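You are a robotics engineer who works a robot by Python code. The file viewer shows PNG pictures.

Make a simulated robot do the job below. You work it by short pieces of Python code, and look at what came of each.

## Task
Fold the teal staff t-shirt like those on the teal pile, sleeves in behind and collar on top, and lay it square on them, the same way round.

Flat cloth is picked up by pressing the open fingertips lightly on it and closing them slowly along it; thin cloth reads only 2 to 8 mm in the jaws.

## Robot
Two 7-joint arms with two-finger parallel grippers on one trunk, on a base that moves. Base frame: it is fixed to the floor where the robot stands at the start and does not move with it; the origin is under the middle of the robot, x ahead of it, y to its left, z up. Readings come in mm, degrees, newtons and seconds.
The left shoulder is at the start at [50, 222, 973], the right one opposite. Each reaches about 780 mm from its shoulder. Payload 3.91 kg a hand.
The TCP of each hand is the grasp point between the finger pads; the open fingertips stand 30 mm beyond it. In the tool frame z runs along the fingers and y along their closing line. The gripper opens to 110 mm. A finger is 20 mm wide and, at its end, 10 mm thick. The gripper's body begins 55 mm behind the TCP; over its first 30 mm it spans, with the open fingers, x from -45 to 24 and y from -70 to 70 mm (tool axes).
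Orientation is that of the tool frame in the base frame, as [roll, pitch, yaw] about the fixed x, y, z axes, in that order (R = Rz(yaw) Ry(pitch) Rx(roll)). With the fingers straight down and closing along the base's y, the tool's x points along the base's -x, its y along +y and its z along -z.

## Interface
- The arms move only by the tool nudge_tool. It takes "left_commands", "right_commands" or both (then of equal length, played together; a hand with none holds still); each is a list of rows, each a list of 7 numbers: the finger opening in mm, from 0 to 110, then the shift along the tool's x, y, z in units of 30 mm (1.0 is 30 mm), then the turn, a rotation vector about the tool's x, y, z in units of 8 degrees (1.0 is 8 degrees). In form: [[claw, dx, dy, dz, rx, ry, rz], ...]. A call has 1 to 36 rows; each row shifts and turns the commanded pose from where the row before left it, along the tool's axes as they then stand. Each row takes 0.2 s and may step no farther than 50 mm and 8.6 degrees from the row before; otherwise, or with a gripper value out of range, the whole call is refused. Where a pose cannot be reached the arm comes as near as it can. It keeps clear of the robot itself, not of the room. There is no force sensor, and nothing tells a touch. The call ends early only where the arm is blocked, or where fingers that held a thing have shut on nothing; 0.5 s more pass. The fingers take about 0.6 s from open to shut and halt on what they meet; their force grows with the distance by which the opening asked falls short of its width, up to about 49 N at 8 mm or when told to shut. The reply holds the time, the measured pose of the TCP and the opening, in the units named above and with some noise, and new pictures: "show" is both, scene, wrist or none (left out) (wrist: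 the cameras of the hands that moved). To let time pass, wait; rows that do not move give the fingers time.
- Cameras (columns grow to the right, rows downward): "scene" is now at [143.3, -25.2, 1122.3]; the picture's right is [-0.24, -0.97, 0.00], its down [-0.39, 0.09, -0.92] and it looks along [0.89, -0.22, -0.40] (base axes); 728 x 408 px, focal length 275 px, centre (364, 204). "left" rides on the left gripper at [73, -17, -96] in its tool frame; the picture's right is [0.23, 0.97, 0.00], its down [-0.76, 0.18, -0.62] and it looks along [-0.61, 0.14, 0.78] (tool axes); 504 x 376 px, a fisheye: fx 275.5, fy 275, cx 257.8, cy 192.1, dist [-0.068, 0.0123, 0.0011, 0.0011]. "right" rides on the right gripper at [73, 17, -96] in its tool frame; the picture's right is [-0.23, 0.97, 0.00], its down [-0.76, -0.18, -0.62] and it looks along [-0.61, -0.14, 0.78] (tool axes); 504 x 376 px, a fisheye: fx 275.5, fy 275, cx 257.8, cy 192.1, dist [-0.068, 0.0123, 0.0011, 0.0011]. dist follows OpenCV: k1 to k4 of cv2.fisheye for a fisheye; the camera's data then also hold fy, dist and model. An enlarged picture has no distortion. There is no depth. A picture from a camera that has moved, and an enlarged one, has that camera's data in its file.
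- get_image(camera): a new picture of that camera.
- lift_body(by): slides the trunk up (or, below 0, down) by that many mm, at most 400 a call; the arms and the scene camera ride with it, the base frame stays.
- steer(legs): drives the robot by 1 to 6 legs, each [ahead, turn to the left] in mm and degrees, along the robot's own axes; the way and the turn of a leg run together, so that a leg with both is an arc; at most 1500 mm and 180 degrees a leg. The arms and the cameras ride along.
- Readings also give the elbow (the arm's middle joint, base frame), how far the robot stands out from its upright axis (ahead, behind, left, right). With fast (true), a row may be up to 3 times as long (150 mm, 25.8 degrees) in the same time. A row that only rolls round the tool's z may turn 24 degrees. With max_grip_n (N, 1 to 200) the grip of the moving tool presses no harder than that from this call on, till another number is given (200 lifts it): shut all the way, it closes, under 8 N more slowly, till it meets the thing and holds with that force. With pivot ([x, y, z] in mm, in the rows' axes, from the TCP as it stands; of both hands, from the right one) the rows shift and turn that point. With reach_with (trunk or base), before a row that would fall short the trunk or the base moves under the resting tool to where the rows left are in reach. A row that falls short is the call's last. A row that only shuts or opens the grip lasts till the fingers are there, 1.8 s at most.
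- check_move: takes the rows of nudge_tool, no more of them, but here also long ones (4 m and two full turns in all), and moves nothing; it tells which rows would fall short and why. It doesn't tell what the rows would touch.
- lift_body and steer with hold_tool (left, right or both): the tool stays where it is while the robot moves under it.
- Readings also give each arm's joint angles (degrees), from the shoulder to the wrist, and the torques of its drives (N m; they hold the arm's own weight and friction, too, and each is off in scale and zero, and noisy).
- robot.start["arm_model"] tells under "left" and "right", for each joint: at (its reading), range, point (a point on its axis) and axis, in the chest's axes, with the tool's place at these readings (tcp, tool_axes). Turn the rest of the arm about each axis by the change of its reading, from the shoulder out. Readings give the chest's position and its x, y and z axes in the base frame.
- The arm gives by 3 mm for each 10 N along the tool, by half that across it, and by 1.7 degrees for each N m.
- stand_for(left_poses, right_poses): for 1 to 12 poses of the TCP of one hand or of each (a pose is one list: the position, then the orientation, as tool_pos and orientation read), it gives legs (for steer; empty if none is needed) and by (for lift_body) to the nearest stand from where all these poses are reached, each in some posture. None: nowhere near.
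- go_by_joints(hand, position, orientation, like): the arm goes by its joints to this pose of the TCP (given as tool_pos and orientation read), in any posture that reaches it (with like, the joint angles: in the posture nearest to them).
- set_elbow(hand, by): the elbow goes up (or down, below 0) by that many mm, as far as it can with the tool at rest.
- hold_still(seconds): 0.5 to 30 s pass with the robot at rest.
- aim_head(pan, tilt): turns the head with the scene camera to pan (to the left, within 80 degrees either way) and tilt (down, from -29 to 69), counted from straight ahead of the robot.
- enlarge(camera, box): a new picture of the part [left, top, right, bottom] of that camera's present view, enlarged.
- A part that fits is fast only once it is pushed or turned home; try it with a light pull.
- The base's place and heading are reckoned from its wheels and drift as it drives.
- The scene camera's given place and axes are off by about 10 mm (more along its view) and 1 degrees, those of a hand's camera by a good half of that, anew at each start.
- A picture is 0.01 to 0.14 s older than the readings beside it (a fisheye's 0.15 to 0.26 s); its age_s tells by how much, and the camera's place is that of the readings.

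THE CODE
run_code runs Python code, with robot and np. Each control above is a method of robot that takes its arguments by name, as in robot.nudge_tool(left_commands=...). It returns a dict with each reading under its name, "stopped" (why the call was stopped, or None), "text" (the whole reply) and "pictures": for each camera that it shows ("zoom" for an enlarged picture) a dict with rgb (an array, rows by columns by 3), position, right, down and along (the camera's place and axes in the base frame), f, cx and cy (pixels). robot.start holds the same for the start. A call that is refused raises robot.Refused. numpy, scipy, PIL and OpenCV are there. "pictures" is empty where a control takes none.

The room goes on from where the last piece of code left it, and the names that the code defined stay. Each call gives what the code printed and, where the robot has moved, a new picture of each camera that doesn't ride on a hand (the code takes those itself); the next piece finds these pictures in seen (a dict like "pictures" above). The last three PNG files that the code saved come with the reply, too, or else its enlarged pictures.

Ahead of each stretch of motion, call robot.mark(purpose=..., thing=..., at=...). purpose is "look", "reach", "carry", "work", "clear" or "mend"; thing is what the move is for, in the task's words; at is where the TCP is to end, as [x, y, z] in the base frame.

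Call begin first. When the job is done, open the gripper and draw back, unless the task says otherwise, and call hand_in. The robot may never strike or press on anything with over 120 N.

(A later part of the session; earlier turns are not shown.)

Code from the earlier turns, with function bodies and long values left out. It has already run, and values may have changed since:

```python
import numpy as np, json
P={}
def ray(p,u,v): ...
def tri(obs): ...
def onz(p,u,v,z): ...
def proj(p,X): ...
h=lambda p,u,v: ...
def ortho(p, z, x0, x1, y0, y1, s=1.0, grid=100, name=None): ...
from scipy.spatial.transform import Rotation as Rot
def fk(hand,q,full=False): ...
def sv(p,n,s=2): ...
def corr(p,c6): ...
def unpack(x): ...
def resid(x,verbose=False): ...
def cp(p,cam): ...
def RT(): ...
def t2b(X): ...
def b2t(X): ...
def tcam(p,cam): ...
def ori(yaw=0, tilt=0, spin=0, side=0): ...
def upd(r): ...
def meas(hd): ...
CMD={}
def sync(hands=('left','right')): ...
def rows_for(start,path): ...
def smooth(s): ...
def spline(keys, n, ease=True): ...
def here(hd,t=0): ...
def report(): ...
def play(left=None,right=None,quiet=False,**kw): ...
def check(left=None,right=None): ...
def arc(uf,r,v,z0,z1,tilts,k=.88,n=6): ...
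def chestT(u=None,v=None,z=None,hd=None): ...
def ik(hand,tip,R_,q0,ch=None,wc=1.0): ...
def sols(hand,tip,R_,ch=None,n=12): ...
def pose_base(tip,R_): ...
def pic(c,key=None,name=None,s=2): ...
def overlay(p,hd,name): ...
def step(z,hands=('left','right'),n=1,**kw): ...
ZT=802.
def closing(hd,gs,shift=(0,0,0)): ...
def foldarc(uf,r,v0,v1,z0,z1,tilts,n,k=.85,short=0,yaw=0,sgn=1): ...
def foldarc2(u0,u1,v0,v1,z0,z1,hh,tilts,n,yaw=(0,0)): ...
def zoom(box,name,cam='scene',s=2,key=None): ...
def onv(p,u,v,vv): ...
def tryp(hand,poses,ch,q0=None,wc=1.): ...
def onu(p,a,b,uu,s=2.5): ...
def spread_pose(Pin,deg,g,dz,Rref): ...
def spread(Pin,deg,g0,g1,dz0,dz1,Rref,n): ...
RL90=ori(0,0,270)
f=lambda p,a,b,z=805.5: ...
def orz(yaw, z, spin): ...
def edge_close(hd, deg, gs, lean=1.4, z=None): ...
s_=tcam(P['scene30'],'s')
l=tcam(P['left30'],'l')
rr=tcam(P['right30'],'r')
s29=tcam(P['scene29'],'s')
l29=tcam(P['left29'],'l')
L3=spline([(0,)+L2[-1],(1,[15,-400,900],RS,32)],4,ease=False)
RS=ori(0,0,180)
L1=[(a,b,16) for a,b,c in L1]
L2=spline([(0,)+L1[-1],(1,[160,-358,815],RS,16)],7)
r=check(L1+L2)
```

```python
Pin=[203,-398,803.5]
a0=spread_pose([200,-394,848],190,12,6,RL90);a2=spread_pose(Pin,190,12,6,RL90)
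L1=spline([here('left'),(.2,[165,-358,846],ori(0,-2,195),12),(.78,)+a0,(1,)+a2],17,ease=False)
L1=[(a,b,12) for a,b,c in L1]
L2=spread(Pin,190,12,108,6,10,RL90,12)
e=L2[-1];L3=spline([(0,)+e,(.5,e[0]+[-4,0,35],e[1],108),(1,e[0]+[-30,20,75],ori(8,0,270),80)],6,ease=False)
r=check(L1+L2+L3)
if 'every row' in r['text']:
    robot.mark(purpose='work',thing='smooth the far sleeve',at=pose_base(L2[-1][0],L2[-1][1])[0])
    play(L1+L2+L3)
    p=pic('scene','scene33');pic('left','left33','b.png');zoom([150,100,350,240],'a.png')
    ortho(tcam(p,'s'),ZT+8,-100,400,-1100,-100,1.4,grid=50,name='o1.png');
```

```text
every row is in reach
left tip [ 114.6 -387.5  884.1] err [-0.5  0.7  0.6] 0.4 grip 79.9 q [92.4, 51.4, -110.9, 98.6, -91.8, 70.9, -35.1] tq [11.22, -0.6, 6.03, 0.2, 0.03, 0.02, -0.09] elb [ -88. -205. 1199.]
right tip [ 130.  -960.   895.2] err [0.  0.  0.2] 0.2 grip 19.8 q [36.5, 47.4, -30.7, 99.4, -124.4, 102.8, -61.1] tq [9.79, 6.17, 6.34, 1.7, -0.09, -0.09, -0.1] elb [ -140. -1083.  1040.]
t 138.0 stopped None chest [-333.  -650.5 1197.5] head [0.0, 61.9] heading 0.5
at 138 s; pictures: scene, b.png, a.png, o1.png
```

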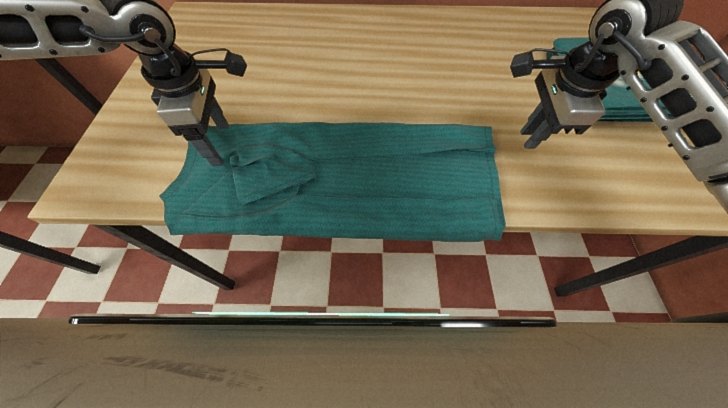

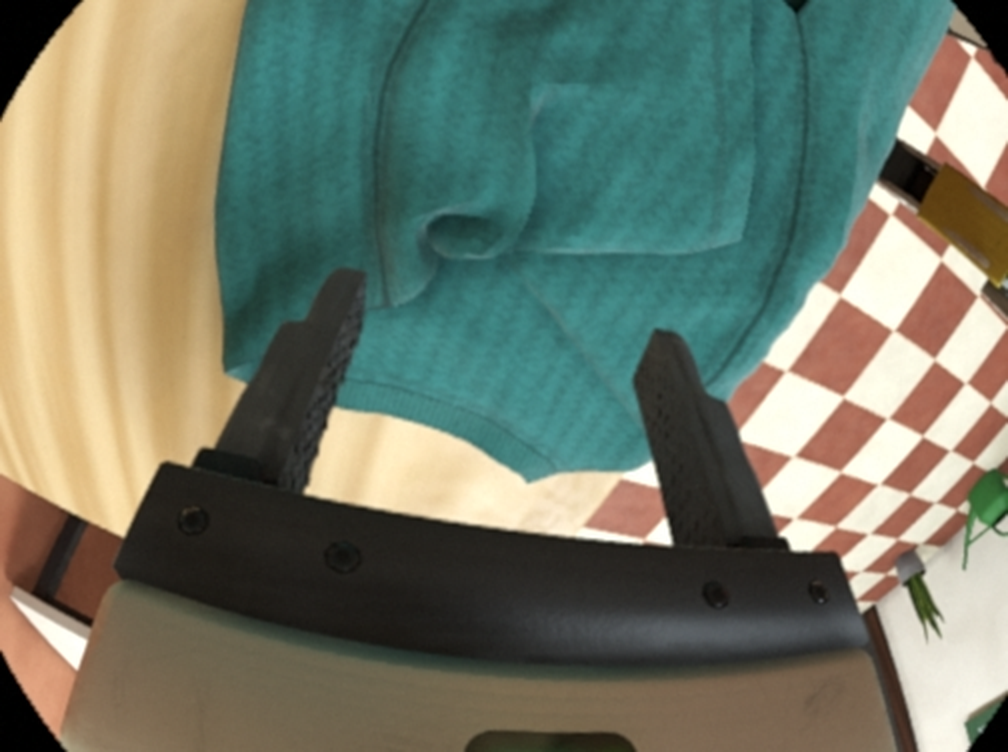

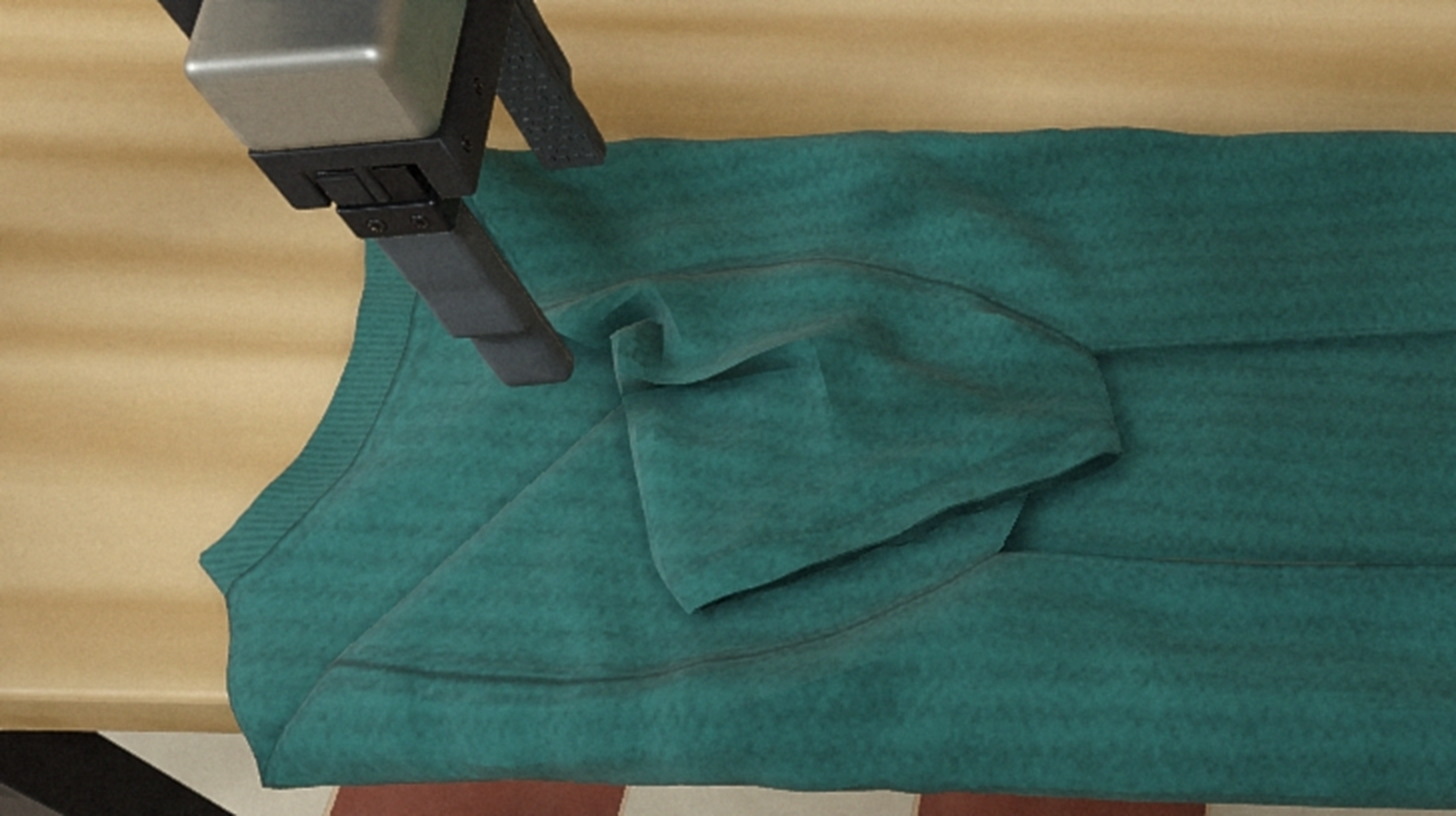

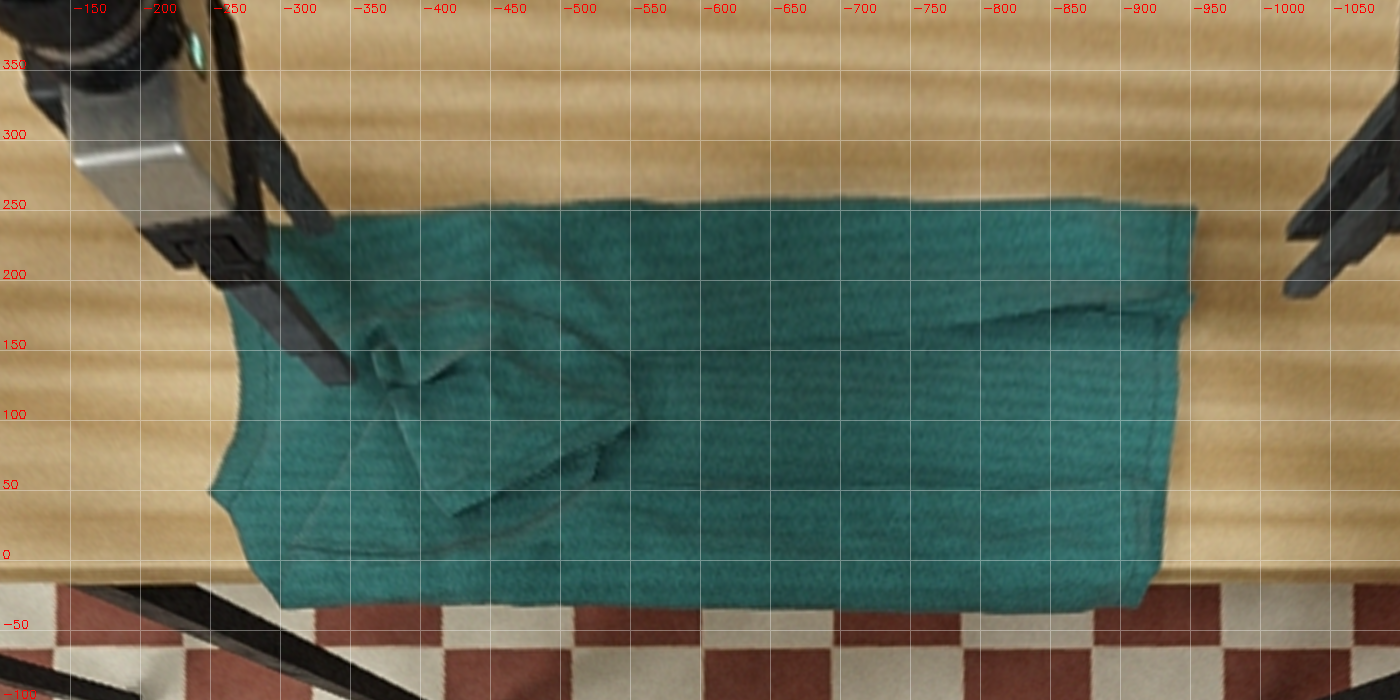

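```python
L1=spline([here('left'),(.7,[78,-412,836],RL90,0),(1,[76,-413,807.2],RL90,0)],8)
L1=[(a,b,0) for a,b,c in L1]
L2=spline([(0,)+L1[-1],(1,[52,-418,807.2],RL90,0)],4)
robot.mark(purpose='work',thing='smooth the far sleeve',at=pose_base(L2[-1][0],L2[-1][1])[0])
play(L1+L2)
p=pic('scene','scene34');pic('left','left34','b.png');zoom([150,100,350,240],'a.png')
ortho(tcam(p,'s'),ZT+8,-100,400,-1100,-100,1.4,grid=50,name='o1.png');
```

```text
left tip [  51.8 -417.5  807.7] err [-0.2  0.5  0.5] 0.4 grip 0.0 q [83.6, 50.5, -116.2, 107.6, -104.9, 61.9, -28.6] tq [10.15, 0.98, 4.66, 1.88, 0.02, 0.0, -0.09] elb [ -88. -207. 1168.]
right tip [ 130.  -960.   895.2] err [0.  0.  0.2] 0.2 grip 19.8 q [36.3, 47.3, -30.8, 99.3, -124.5, 102.5, -61.2] tq [9.65, 6.29, 6.31, 2.06, -0.04, -0.08, -0.13] elb [ -141. -1082.  1041.]
t 140.7 stopped None chest [-333.2 -650.6 1199.3] head [0.0, 61.9] heading 0.5
at 141 s; pictures: scene, b.png, a.png, o1.png
```

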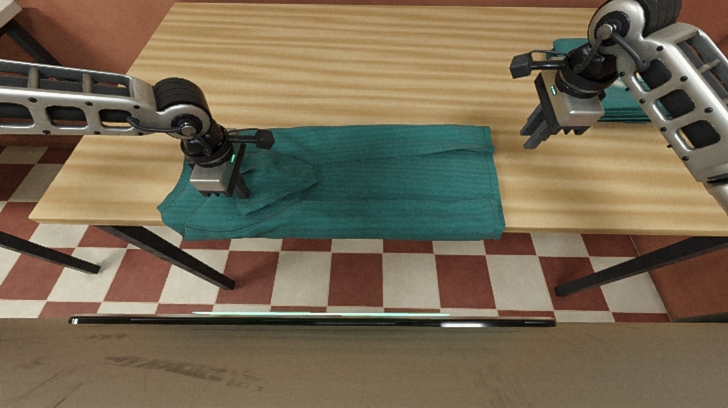

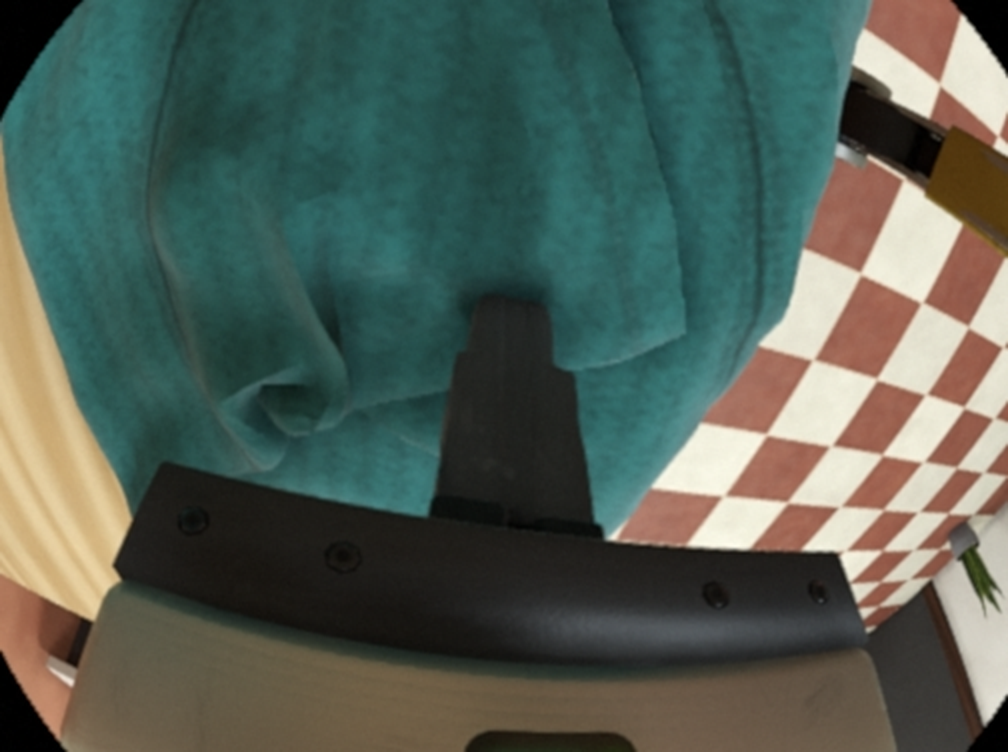

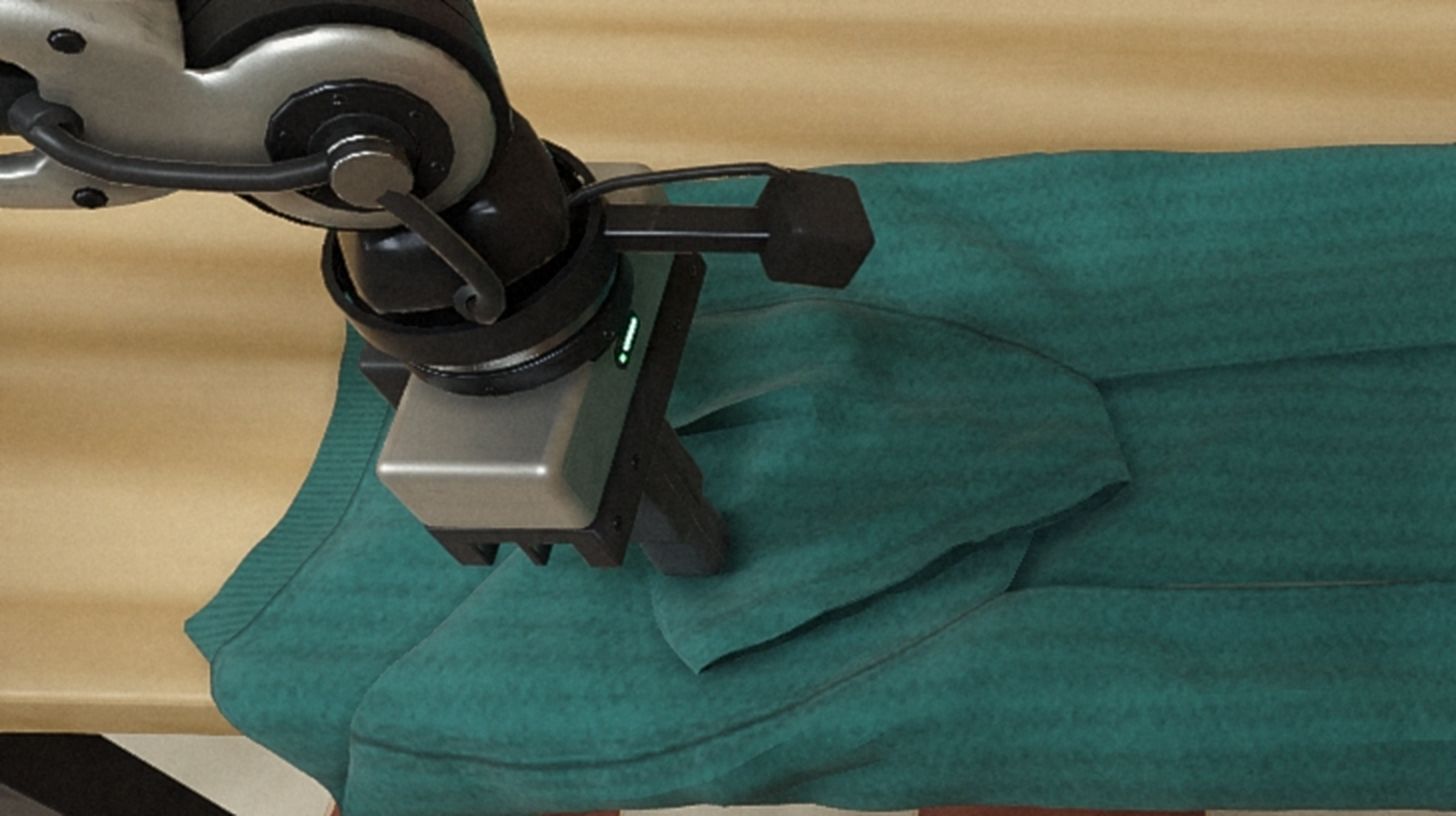

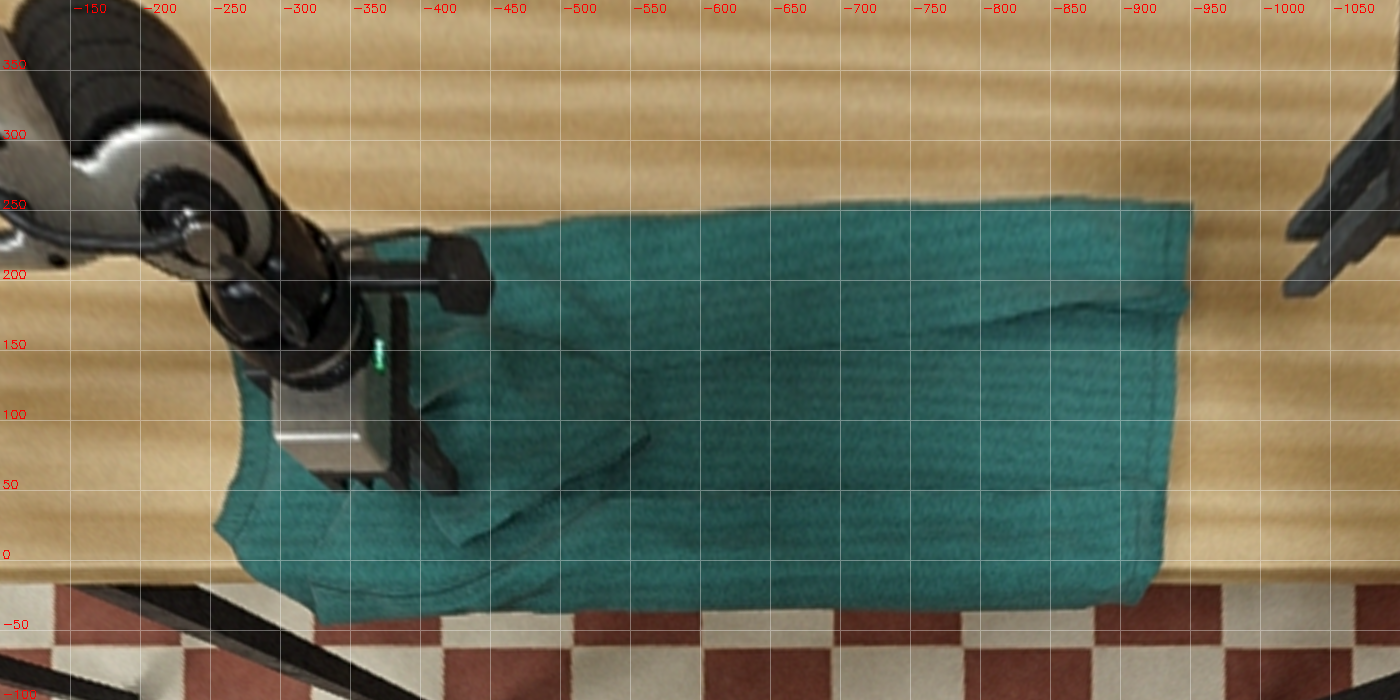

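```python
L0=spline([here('left'),(1,[76,-413,807.0],RL90,0)],4)
Pin=[186,-368,803.8]
a0=spread_pose([178,-370,850],194,12,6,RL90);a2=spread_pose(Pin,194,12,6,RL90)
L1=spline([(0,)+L0[-1],(.28,[84,-410,852],RL90,12),(.7,)+a0,(1,)+a2],11,ease=False)
L1=[(a,b,0 if i<2 else 12) for i,(a,b,c) in enumerate(L1)]
robot.mark(purpose='mend',thing='slide the collar end back',at=pose_base(L0[-1][0],L0[-1][1])[0])
play(L0,quiet=True)
robot.mark(purpose='work',thing='smooth the far sleeve',at=pose_base(L1[-1][0],L1[-1][1])[0])
play(L1)
p=pic('scene','scene35');pic('left','left35','b.png')
ortho(tcam(p,'s'),ZT+8,-100,400,-1100,-100,1.4,grid=50,name='o1.png');
```

```text
left tip [ 175.7 -369.9  808.4] err [0.  0.7 1.6] 0.0 grip 11.9 q [77.8, 29.2, -105.8, 46.9, -74.6, 80.7, -61.2] tq [13.38, 0.64, 3.43, 0.22, -0.04, -0.26, -0.04] elb [ -26. -297. 1130.]
right tip [ 129.6 -960.1  895.6] err [-0.4 -0.1  0.6] 0.2 grip 19.8 q [36.9, 47.4, -30.5, 99.7, -124.1, 103.5, -61.0] tq [9.41, 5.96, 6.31, 1.71, -0.06, -0.15, -0.11] elb [ -139. -1083.  1036.]
t 144.6 stopped None chest [-333.8 -650.9 1192.6] head [0.0, 61.9] heading 0.5
at 145 s; pictures: scene, b.png, o1.png
```

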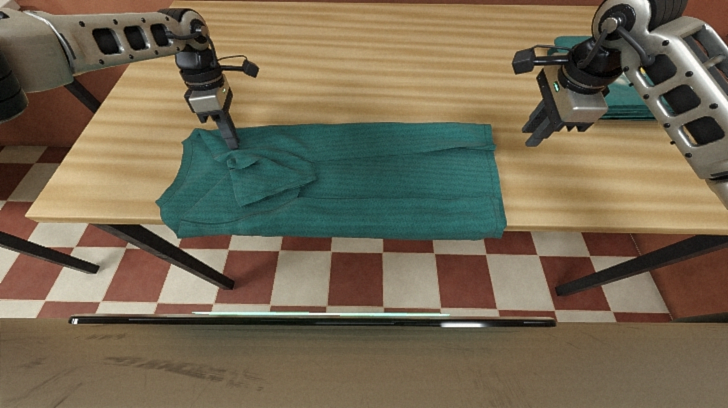

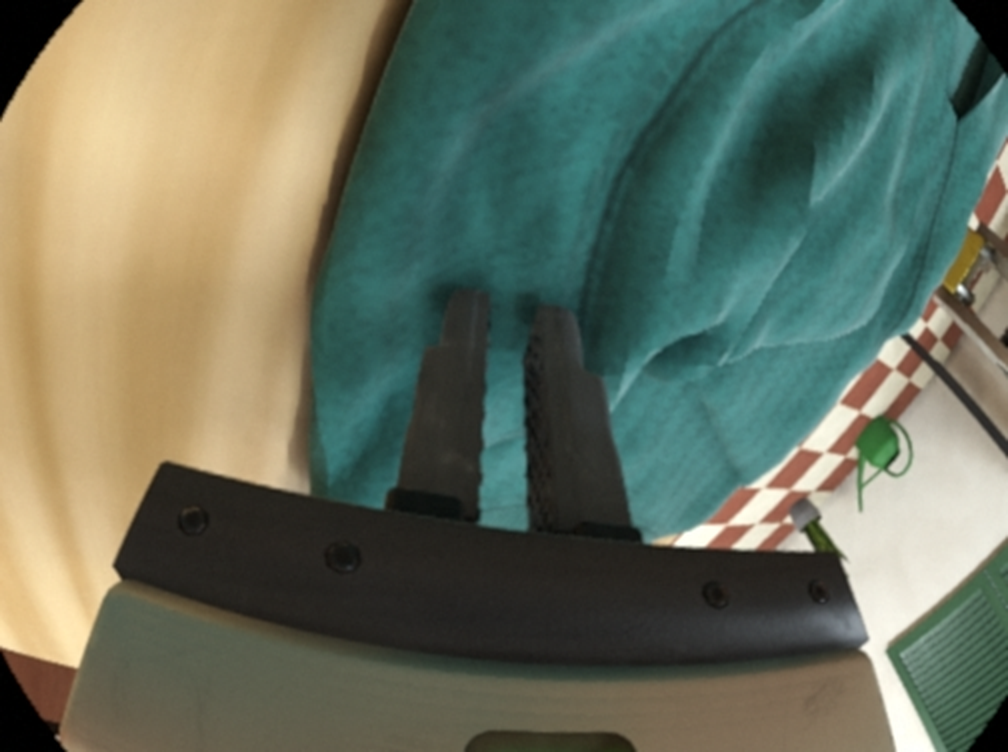

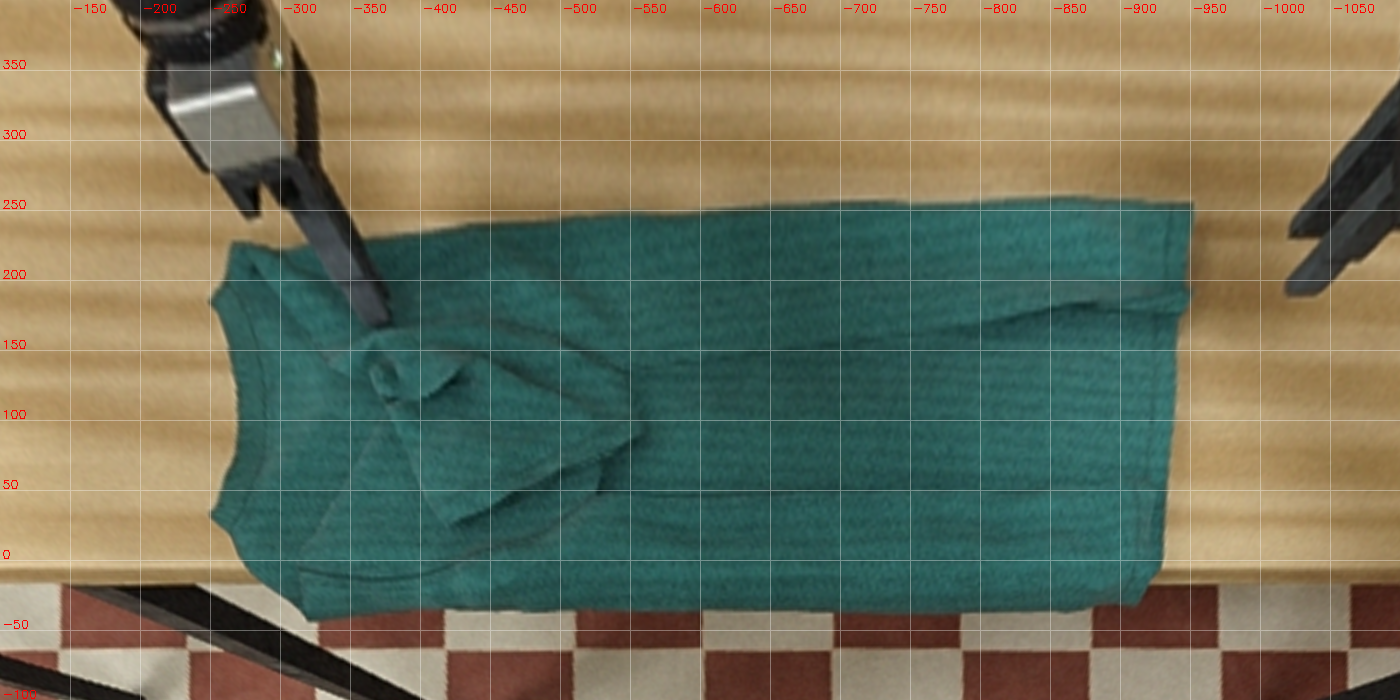

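```python
n=12
L2=[spread_pose([186+10*min(1,i/4),-368,804.2],194,12+(108-12)*i/n,6+2*i/n,RL90) for i in range(1,n+1)]
e=L2[-1];L3=spline([(0,)+e,(.5,e[0]+[-4,0,35],e[1],108),(1,e[0]+[-30,0,85],ori(8,0,270),80)],6,ease=False)
play(L2+L3)
p=pic('scene','scene36');pic('left','left36','b.png');zoom([150,100,350,240],'a.png')
ortho(tcam(p,'s'),ZT+8,-100,400,-1100,-100,1.4,grid=50,name='o1.png');
```

```text
left tip [ 108.8 -381.5  893.5] err [-0.1  0.7  0.3] 0.3 grip 79.9 q [95.4, 53.3, -112.3, 100.8, -90.3, 71.5, -35.7] tq [10.91, -0.92, 6.31, 0.09, 0.05, 0.01, -0.1] elb [ -96. -198. 1204.]
right tip [ 130.  -960.   895.2] err [-0.   0.   0.2] 0.1 grip 19.8 q [36.9, 47.4, -30.5, 99.7, -124.2, 103.5, -61.0] tq [9.81, 6.38, 6.55, 1.91, -0.1, -0.09, -0.08] elb [ -139. -1083.  1036.]
t 148.7 stopped None chest [-333.  -650.5 1193. ] head [0.0, 61.9] heading 0.5
at 149 s; pictures: scene, b.png, a.png, o1.png
```

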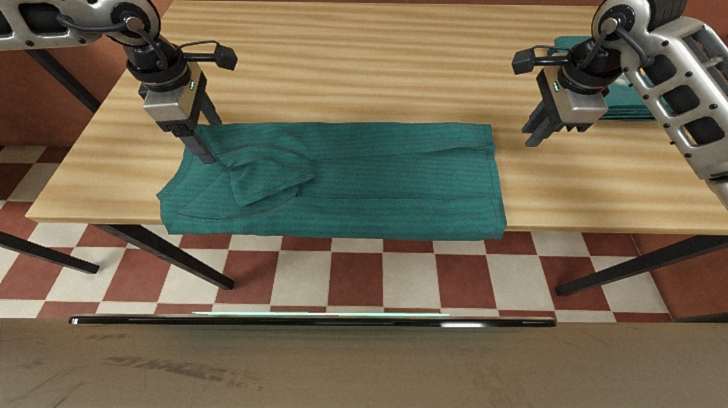

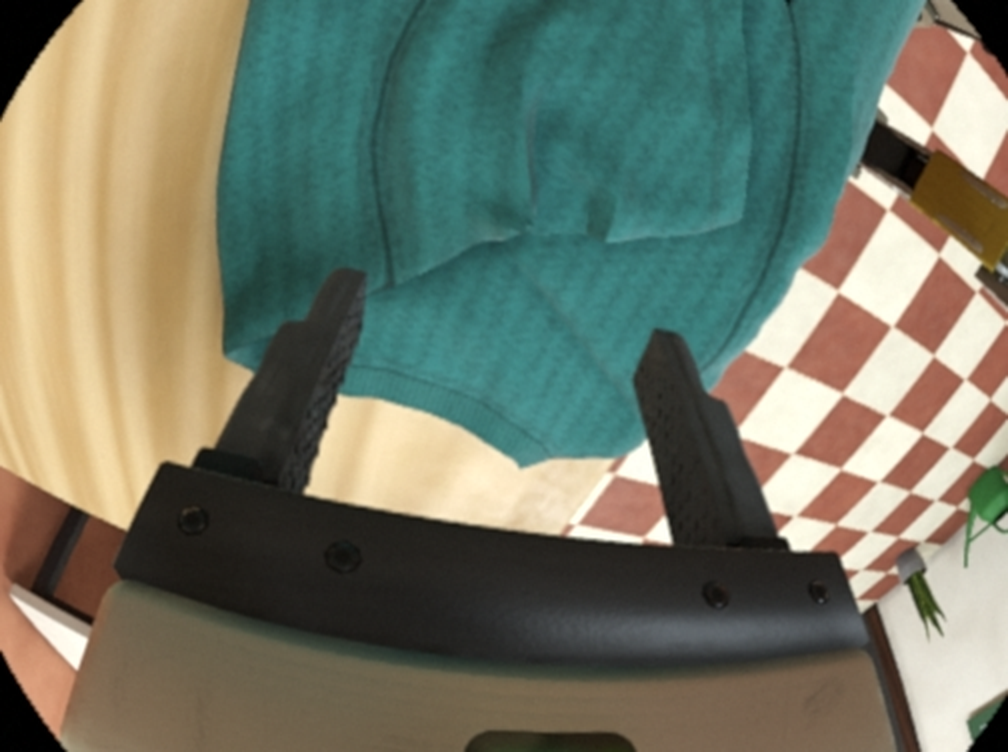

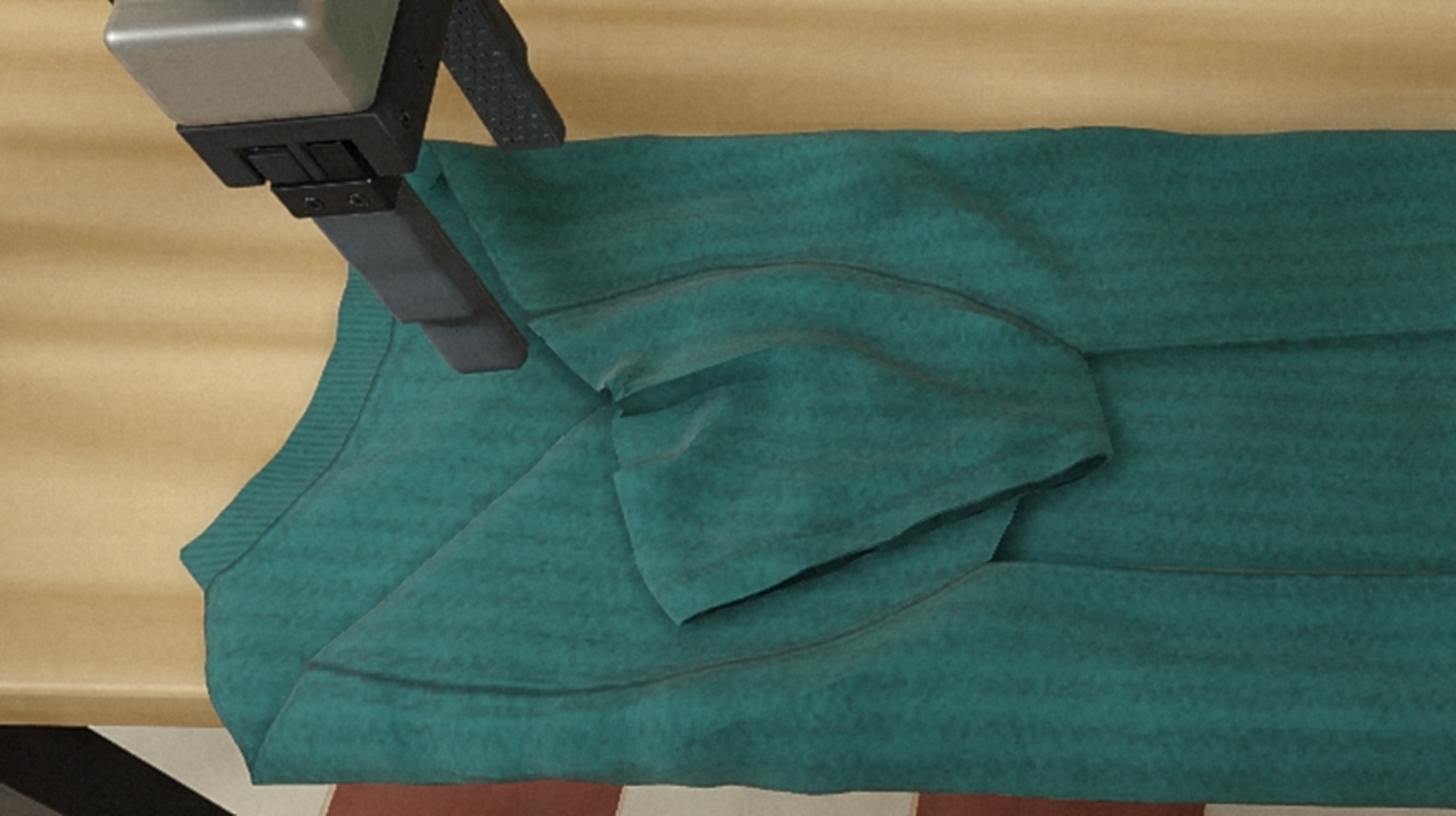

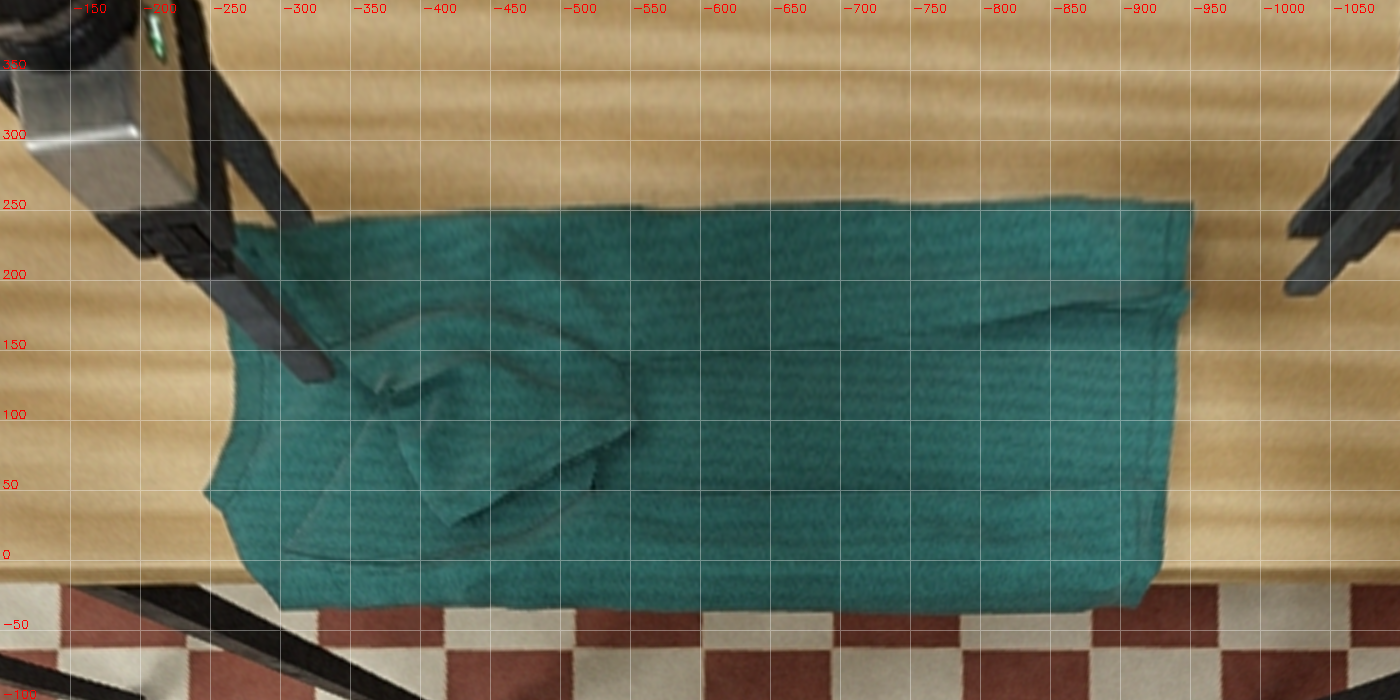

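```python
def segd(a,b,c,d):
    t=np.linspace(0,1,25)[:,None];A=a+(b-a)*t;B=c+(d-c)*t
    return np.min(np.linalg.norm(A[:,None]-B[None],axis=2))
def both(posesL,posesR,ch,ql,qr,wc=3):
    Rz=Rot.from_euler('z',ch[1],degrees=True).as_matrix()
    for (tl,Rl),(tr,Rr2) in zip(posesL,posesR):
        ql,el,ml,_=ik('left',tl,Rl,ql,ch,wc);qr,er,mr,_=ik('right',tr,Rr2,qr,ch,wc)
        Tl,_,pl,_=fk('left',ql,True);Tr,_,pr,_=fk('right',qr,True)
        SL=[(pl[3],pl[5]),(pl[5],Tl)];SR=[(pr[1],pr[3]),(pr[3],pr[5]),(pr[5],Tr)]
        d=min(segd(*a,*b) for a in SL for b in SR)
        print(np.round(tl),'L',ql.round(),round(el,1),round(ml),'| R',qr.round(),round(er,1),round(mr),'gap',round(d),'wl',pl[5].round(),'el',pl[3].round())
    return ql,qr
hs=lambda s,t=0:ori(0,t,180,s)   # s: lean of the fingers toward +v
print(hs(30)[:,2])
HL=[([9,-293,803],hs(0)),([9,-325,950],hs(0)),([9,-330,1075],hs(0)),([9,-447,1072],hs(8)),([9,-540,985],hs(18))]
HR=[([215,-284,803],hs(0)),([215,-310,950],hs(0)),([215,-315,1090],hs(0)),([215,-447,1088],hs(8)),([215,-548,992],hs(18))]
cA=(np.array([-257,-649,1193.]),52);cB=(np.array([-257,-649,1193.]),0)
ql,qr=both(HL,HR,cA,[85,20,-110,80,-90,70,0],[80,20,-100,50,-90,70,60])
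HL2=[HL[-1],([9,-620,905],hs(30)),([9,-700,845],hs(40))];HR2=[HR[-1],([215,-635,905],hs(30)),([215,-715,845],hs(40))]
for hB in (0,-8): both(HL2,HR2,(cB[0],hB),ql,qr)
```

```text
[ 0.         0.5       -0.8660254]
[   9 -293  803] L [  74.   11. -101.   78. -103.   74.   18.] 0.0 34 | R [ 73.  13. -93.  43. -96.  73.  83.] 0.0 36 gap 201 wl [ 444.   10. -170.] el [333. 262. -85.]
[   9 -325  950] L [  97.   12. -102.   92.  -84.   79.   27.] 0.0 35 | R [  93.   26. -100.   67.  -84.   83.   92.] 0.0 32 gap 206 wl [419. -10. -23.] el [344. 264.  30.]
[   9 -330 1075] L [ 115.   11. -101.   89.  -66.   85.   22.] 0.0 30 | R [ 111.   24. -106.   63.  -70.   93.   89.] 0.0 22 gap 205 wl [415. -13. 102.] el [321. 259. 120.]
[   9 -447 1072] L [120.  -4. -98.  96. -66.  84.  44.] 0.0 19 | R [113.  57. -99. 103. -76.  90.  99.] 0.0 25 gap 206 wl [ 299. -104.   97.] el [307. 180. 146.]
[   9 -540  985] L [ 92. -23. -90.  95. -96. 104.  65.] 5.8 0 | R [ 60.  87. -57. 127. -90.  75.  91.] 0.0 17 gap 156 wl [ 199. -177.    3.] el [316.  87.   8.]
[   9 -540  985] L [ 115.   19. -111.  130.  -74.   83.  103.] 0.0 14 | R [ 93.   5. -92.  74. -80.  72.  67.] 0.0 28 gap 190 wl [266.  41.   1.] el [313. 302. 116.]
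[   9 -620  905] L [  97.   -7. -114.  106.  -79.   92.  109.] 0.1 16 | R [ 73.  26. -85.  87. -88.  61.  56.] 0.0 49 gap 181 wl [266. -81. -97.] el [342. 167.  30.]
[   9 -700  845] L [  68.  -23. -107.   72. -100.  115.  101.] 2.5 0 | R [ 57.  39. -75.  85. -81.  56.  32.] 0.0 59 gap 151 wl [ 266. -189. -178.] el [ 295.   88. -104.]
[   9 -540  985] L [ 115.   27. -112.  137.  -75.   84.  110.] 0.1 7 | R [ 92.  -7. -92.  62. -78.  73.  60.] 0.0 16 gap 178 wl [258.  78.   1.] el [301. 342. 109.]
[   9 -620  905] L [  99.   -0. -117.  112.  -77.   89.  115.] 0.0 23 | R [ 75.  14. -87.  77. -85.  62.  50.] 0.0 37 gap 170 wl [275. -43. -97.] el [345. 202.  38.]
[   9 -700  845] L [  79.  -19. -116.   78.  -84.  105.  108.] 0.1 4 | R [ 61.  27. -79.  75. -79.  58.  27.] 0.0 50 gap 137 wl [ 290. -153. -179.] el [319. 109. -63.]
at 149 s; pictures: none, as the robot has not moved
```

```python
robot.mark(purpose='reach',thing='shoulders of the teal t-shirt',at=pose_base([9,-293,850],hs(0))[0])
r=upd(robot.steer(legs=[[76,0],[0,51.5]]));sync();report()
GL=[9,-293,850];GRt=[215,-284,850]
L1=spline([here('left'),(1,GL,hs(0),50)],20)
pr,Rr_=CMD['right']
R1=spline([here('right'),(.5,[245,-370,890],ori(0,3,110),50),(1,GRt,hs(0),50)],20,ease=False)
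L1=[(a,b,50) for a,b,c in L1];R1=[(a,b,50) for a,b,c in R1]
print(np.abs(np.array(rows_for(CMD['right'],R1))[:,4:]).max(0))
r=check(L1,R1)
```

```text
left tip [-186.9 -137.5  893.2] err [0. 0. 0.] 0.0 grip 79.9 q [95.3, 53.3, -112.2, 100.7, -90.2, 71.6, -35.8] tq [11.3, -0.84, 6.03, 0.13, -0.07, 0.0, 0.0] elb [-458. -180. 1203.]
right tip [ 274.4 -485.8  895.4] err [0. 0. 0.] 0.0 grip 19.8 q [36.9, 47.4, -30.5, 99.8, -124.1, 103.5, -60.9] tq [9.33, 6.7, 6.7, 1.87, 0.06, -0.2, -0.11] elb [ 200. -771. 1036.]
t 152.1 stopped None chest [-257.4 -649.7 1193. ] head [0.0, 61.9] heading 51.5
[0.02290717 0.04896344 0.88446807]
every row is in reach
at 152 s; pictures: scene
```

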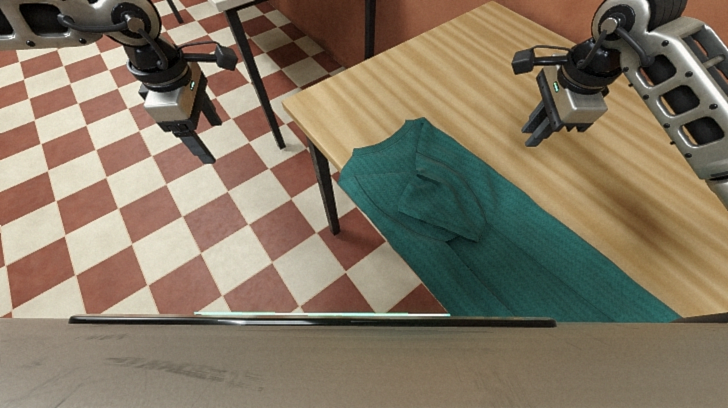

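```python
p=pic('scene','scene37');ortho(tcam(p,'s'),ZT+3,-100,400,-650,50,1.8,grid=50,name='o1.png')
play(L1,R1)
pic('left','left37');pic('right','right37')
overlay(P['left37'],'left','a.png');overlay(P['right37'],'right','b.png')
```

```text
left tip [   8.4 -292.9  850.1] err [-0.6  0.1  0.1] 0.2 grip 49.7 q [85.4, 12.3, -107.4, 83.5, -92.5, 71.3, 20.9] tq [13.54, -0.16, 6.0, 0.75, -0.13, -0.13, -0.03] elb [-253. -214. 1163.]
right tip [ 214.6 -283.3  850.6] err [-0.4  0.7  0.6] 0.2 grip 50.0 q [60.6, 8.7, -45.9, 48.2, -137.3, 95.3, 77.0] tq [14.59, 0.61, 3.86, 2.66, -0.01, 0.04, -0.18] elb [ 136. -560. 1060.]
t 156.5 stopped None chest [-257.6 -649.5 1192.9] head [0.0, 61.9] heading 51.5
at 156 s; pictures: scene, o1.png, a.png, b.png
```

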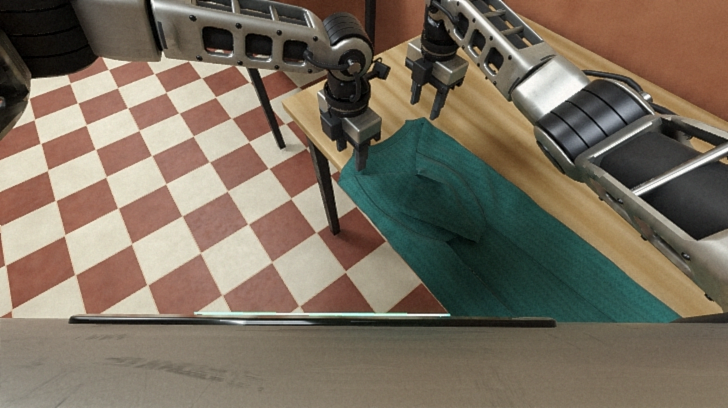

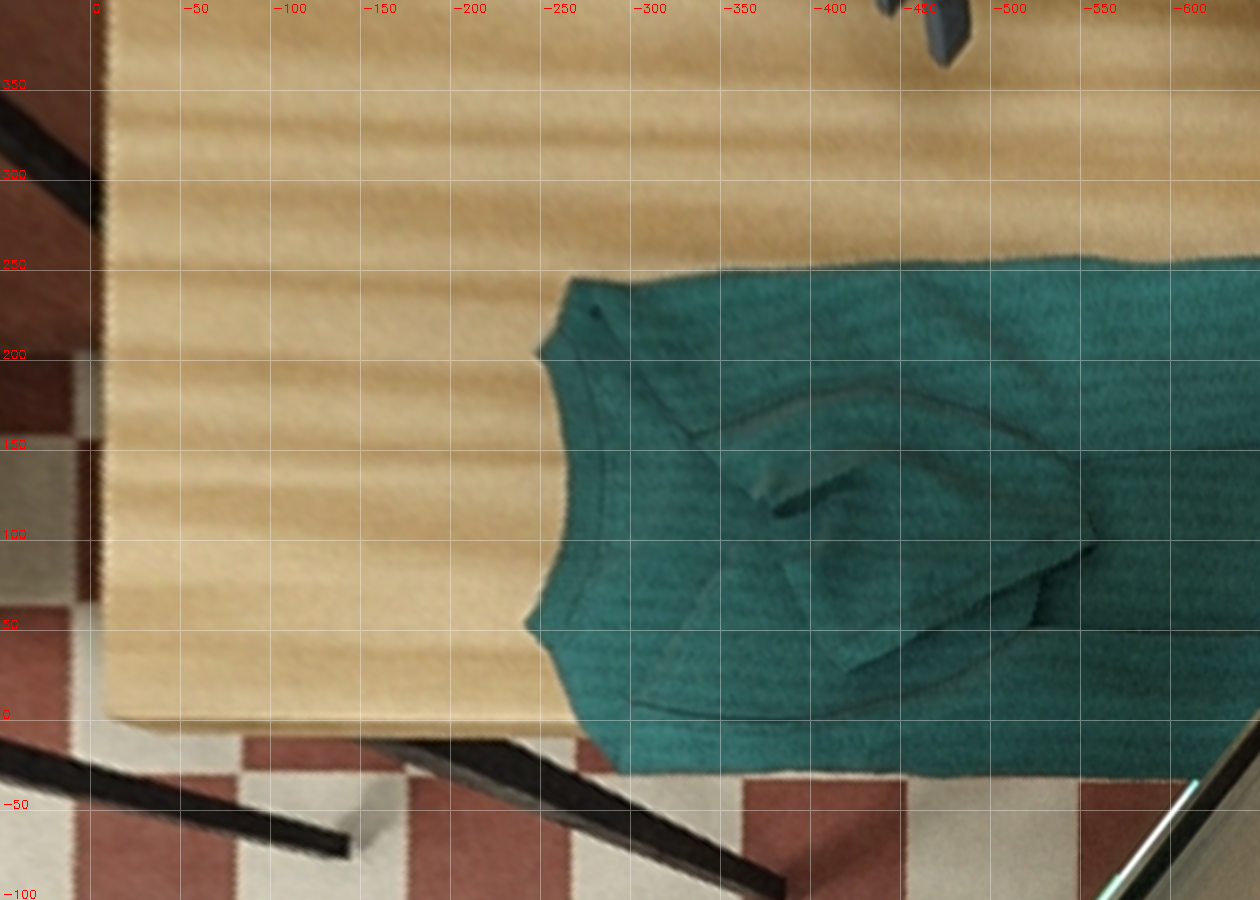

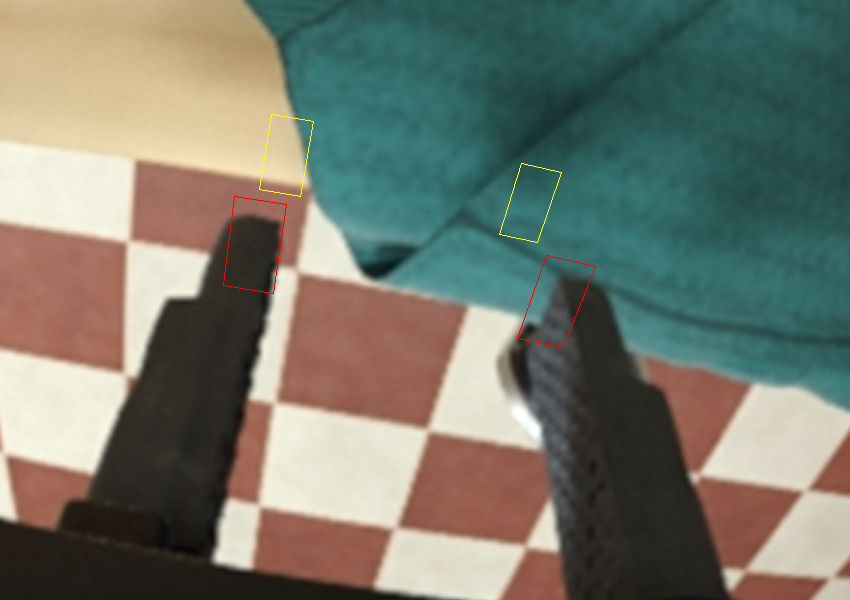

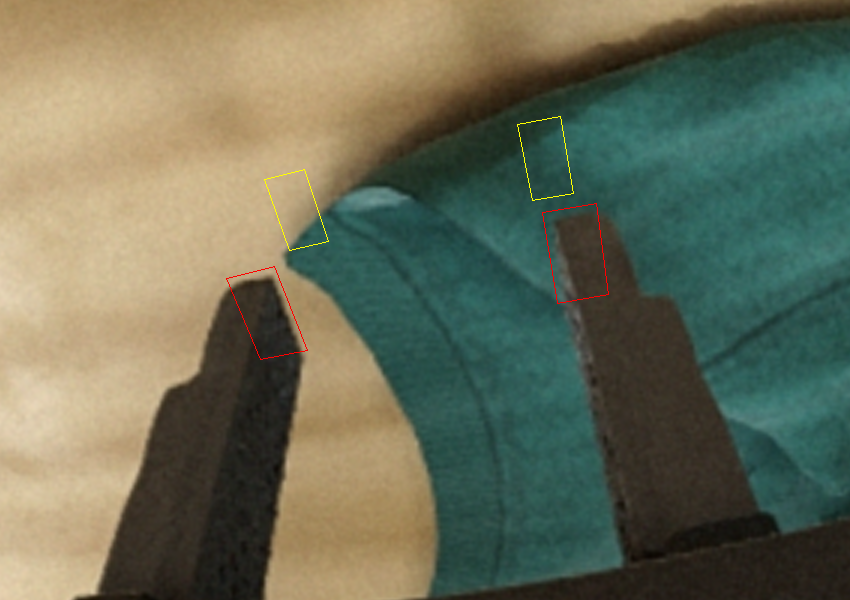

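```python
PinL=[10,-323,803.0];PinR=[213,-314,803.0]
aL=spread_pose(PinL,90,50,-3.2,hs(0));aR=spread_pose(PinR,90,50,-2.8,hs(0))
L1=spline([here('left'),(1,)+aL],6);R1=spline([here('right'),(1,)+aR],6)
r=check(L1,R1)
if 'every row' in r['text']:
    robot.mark(purpose='reach',thing='shoulders of the teal t-shirt',at=pose_base(aL[0],aL[1])[0])
    play(L1,R1)
    pic('left','left38','a.png');pic('right','right38','b.png')
```

```text
every row is in reach
left tip [  10.3 -293.1  802.9] err [ 0.3 -0.1  1.5] 0.1 grip 49.7 q [80.2, 10.6, -109.5, 76.6, -91.7, 66.3, 15.9] tq [12.13, -0.53, 4.47, 1.01, -0.15, -0.26, 0.0] elb [-248. -222. 1136.]
right tip [ 212.7 -283.9  803.8] err [-0.3  0.1  2.2] 0.2 grip 50.0 q [60.8, 4.2, -48.0, 35.4, -138.3, 88.3, 73.4] tq [13.33, -0.75, 2.46, 2.33, 0.19, -0.15, -0.08] elb [ 119. -544. 1059.]
t 158.4 stopped None chest [-257.9 -650.  1192.9] head [0.0, 61.9] heading 51.5
at 158 s; pictures: scene, a.png, b.png
```

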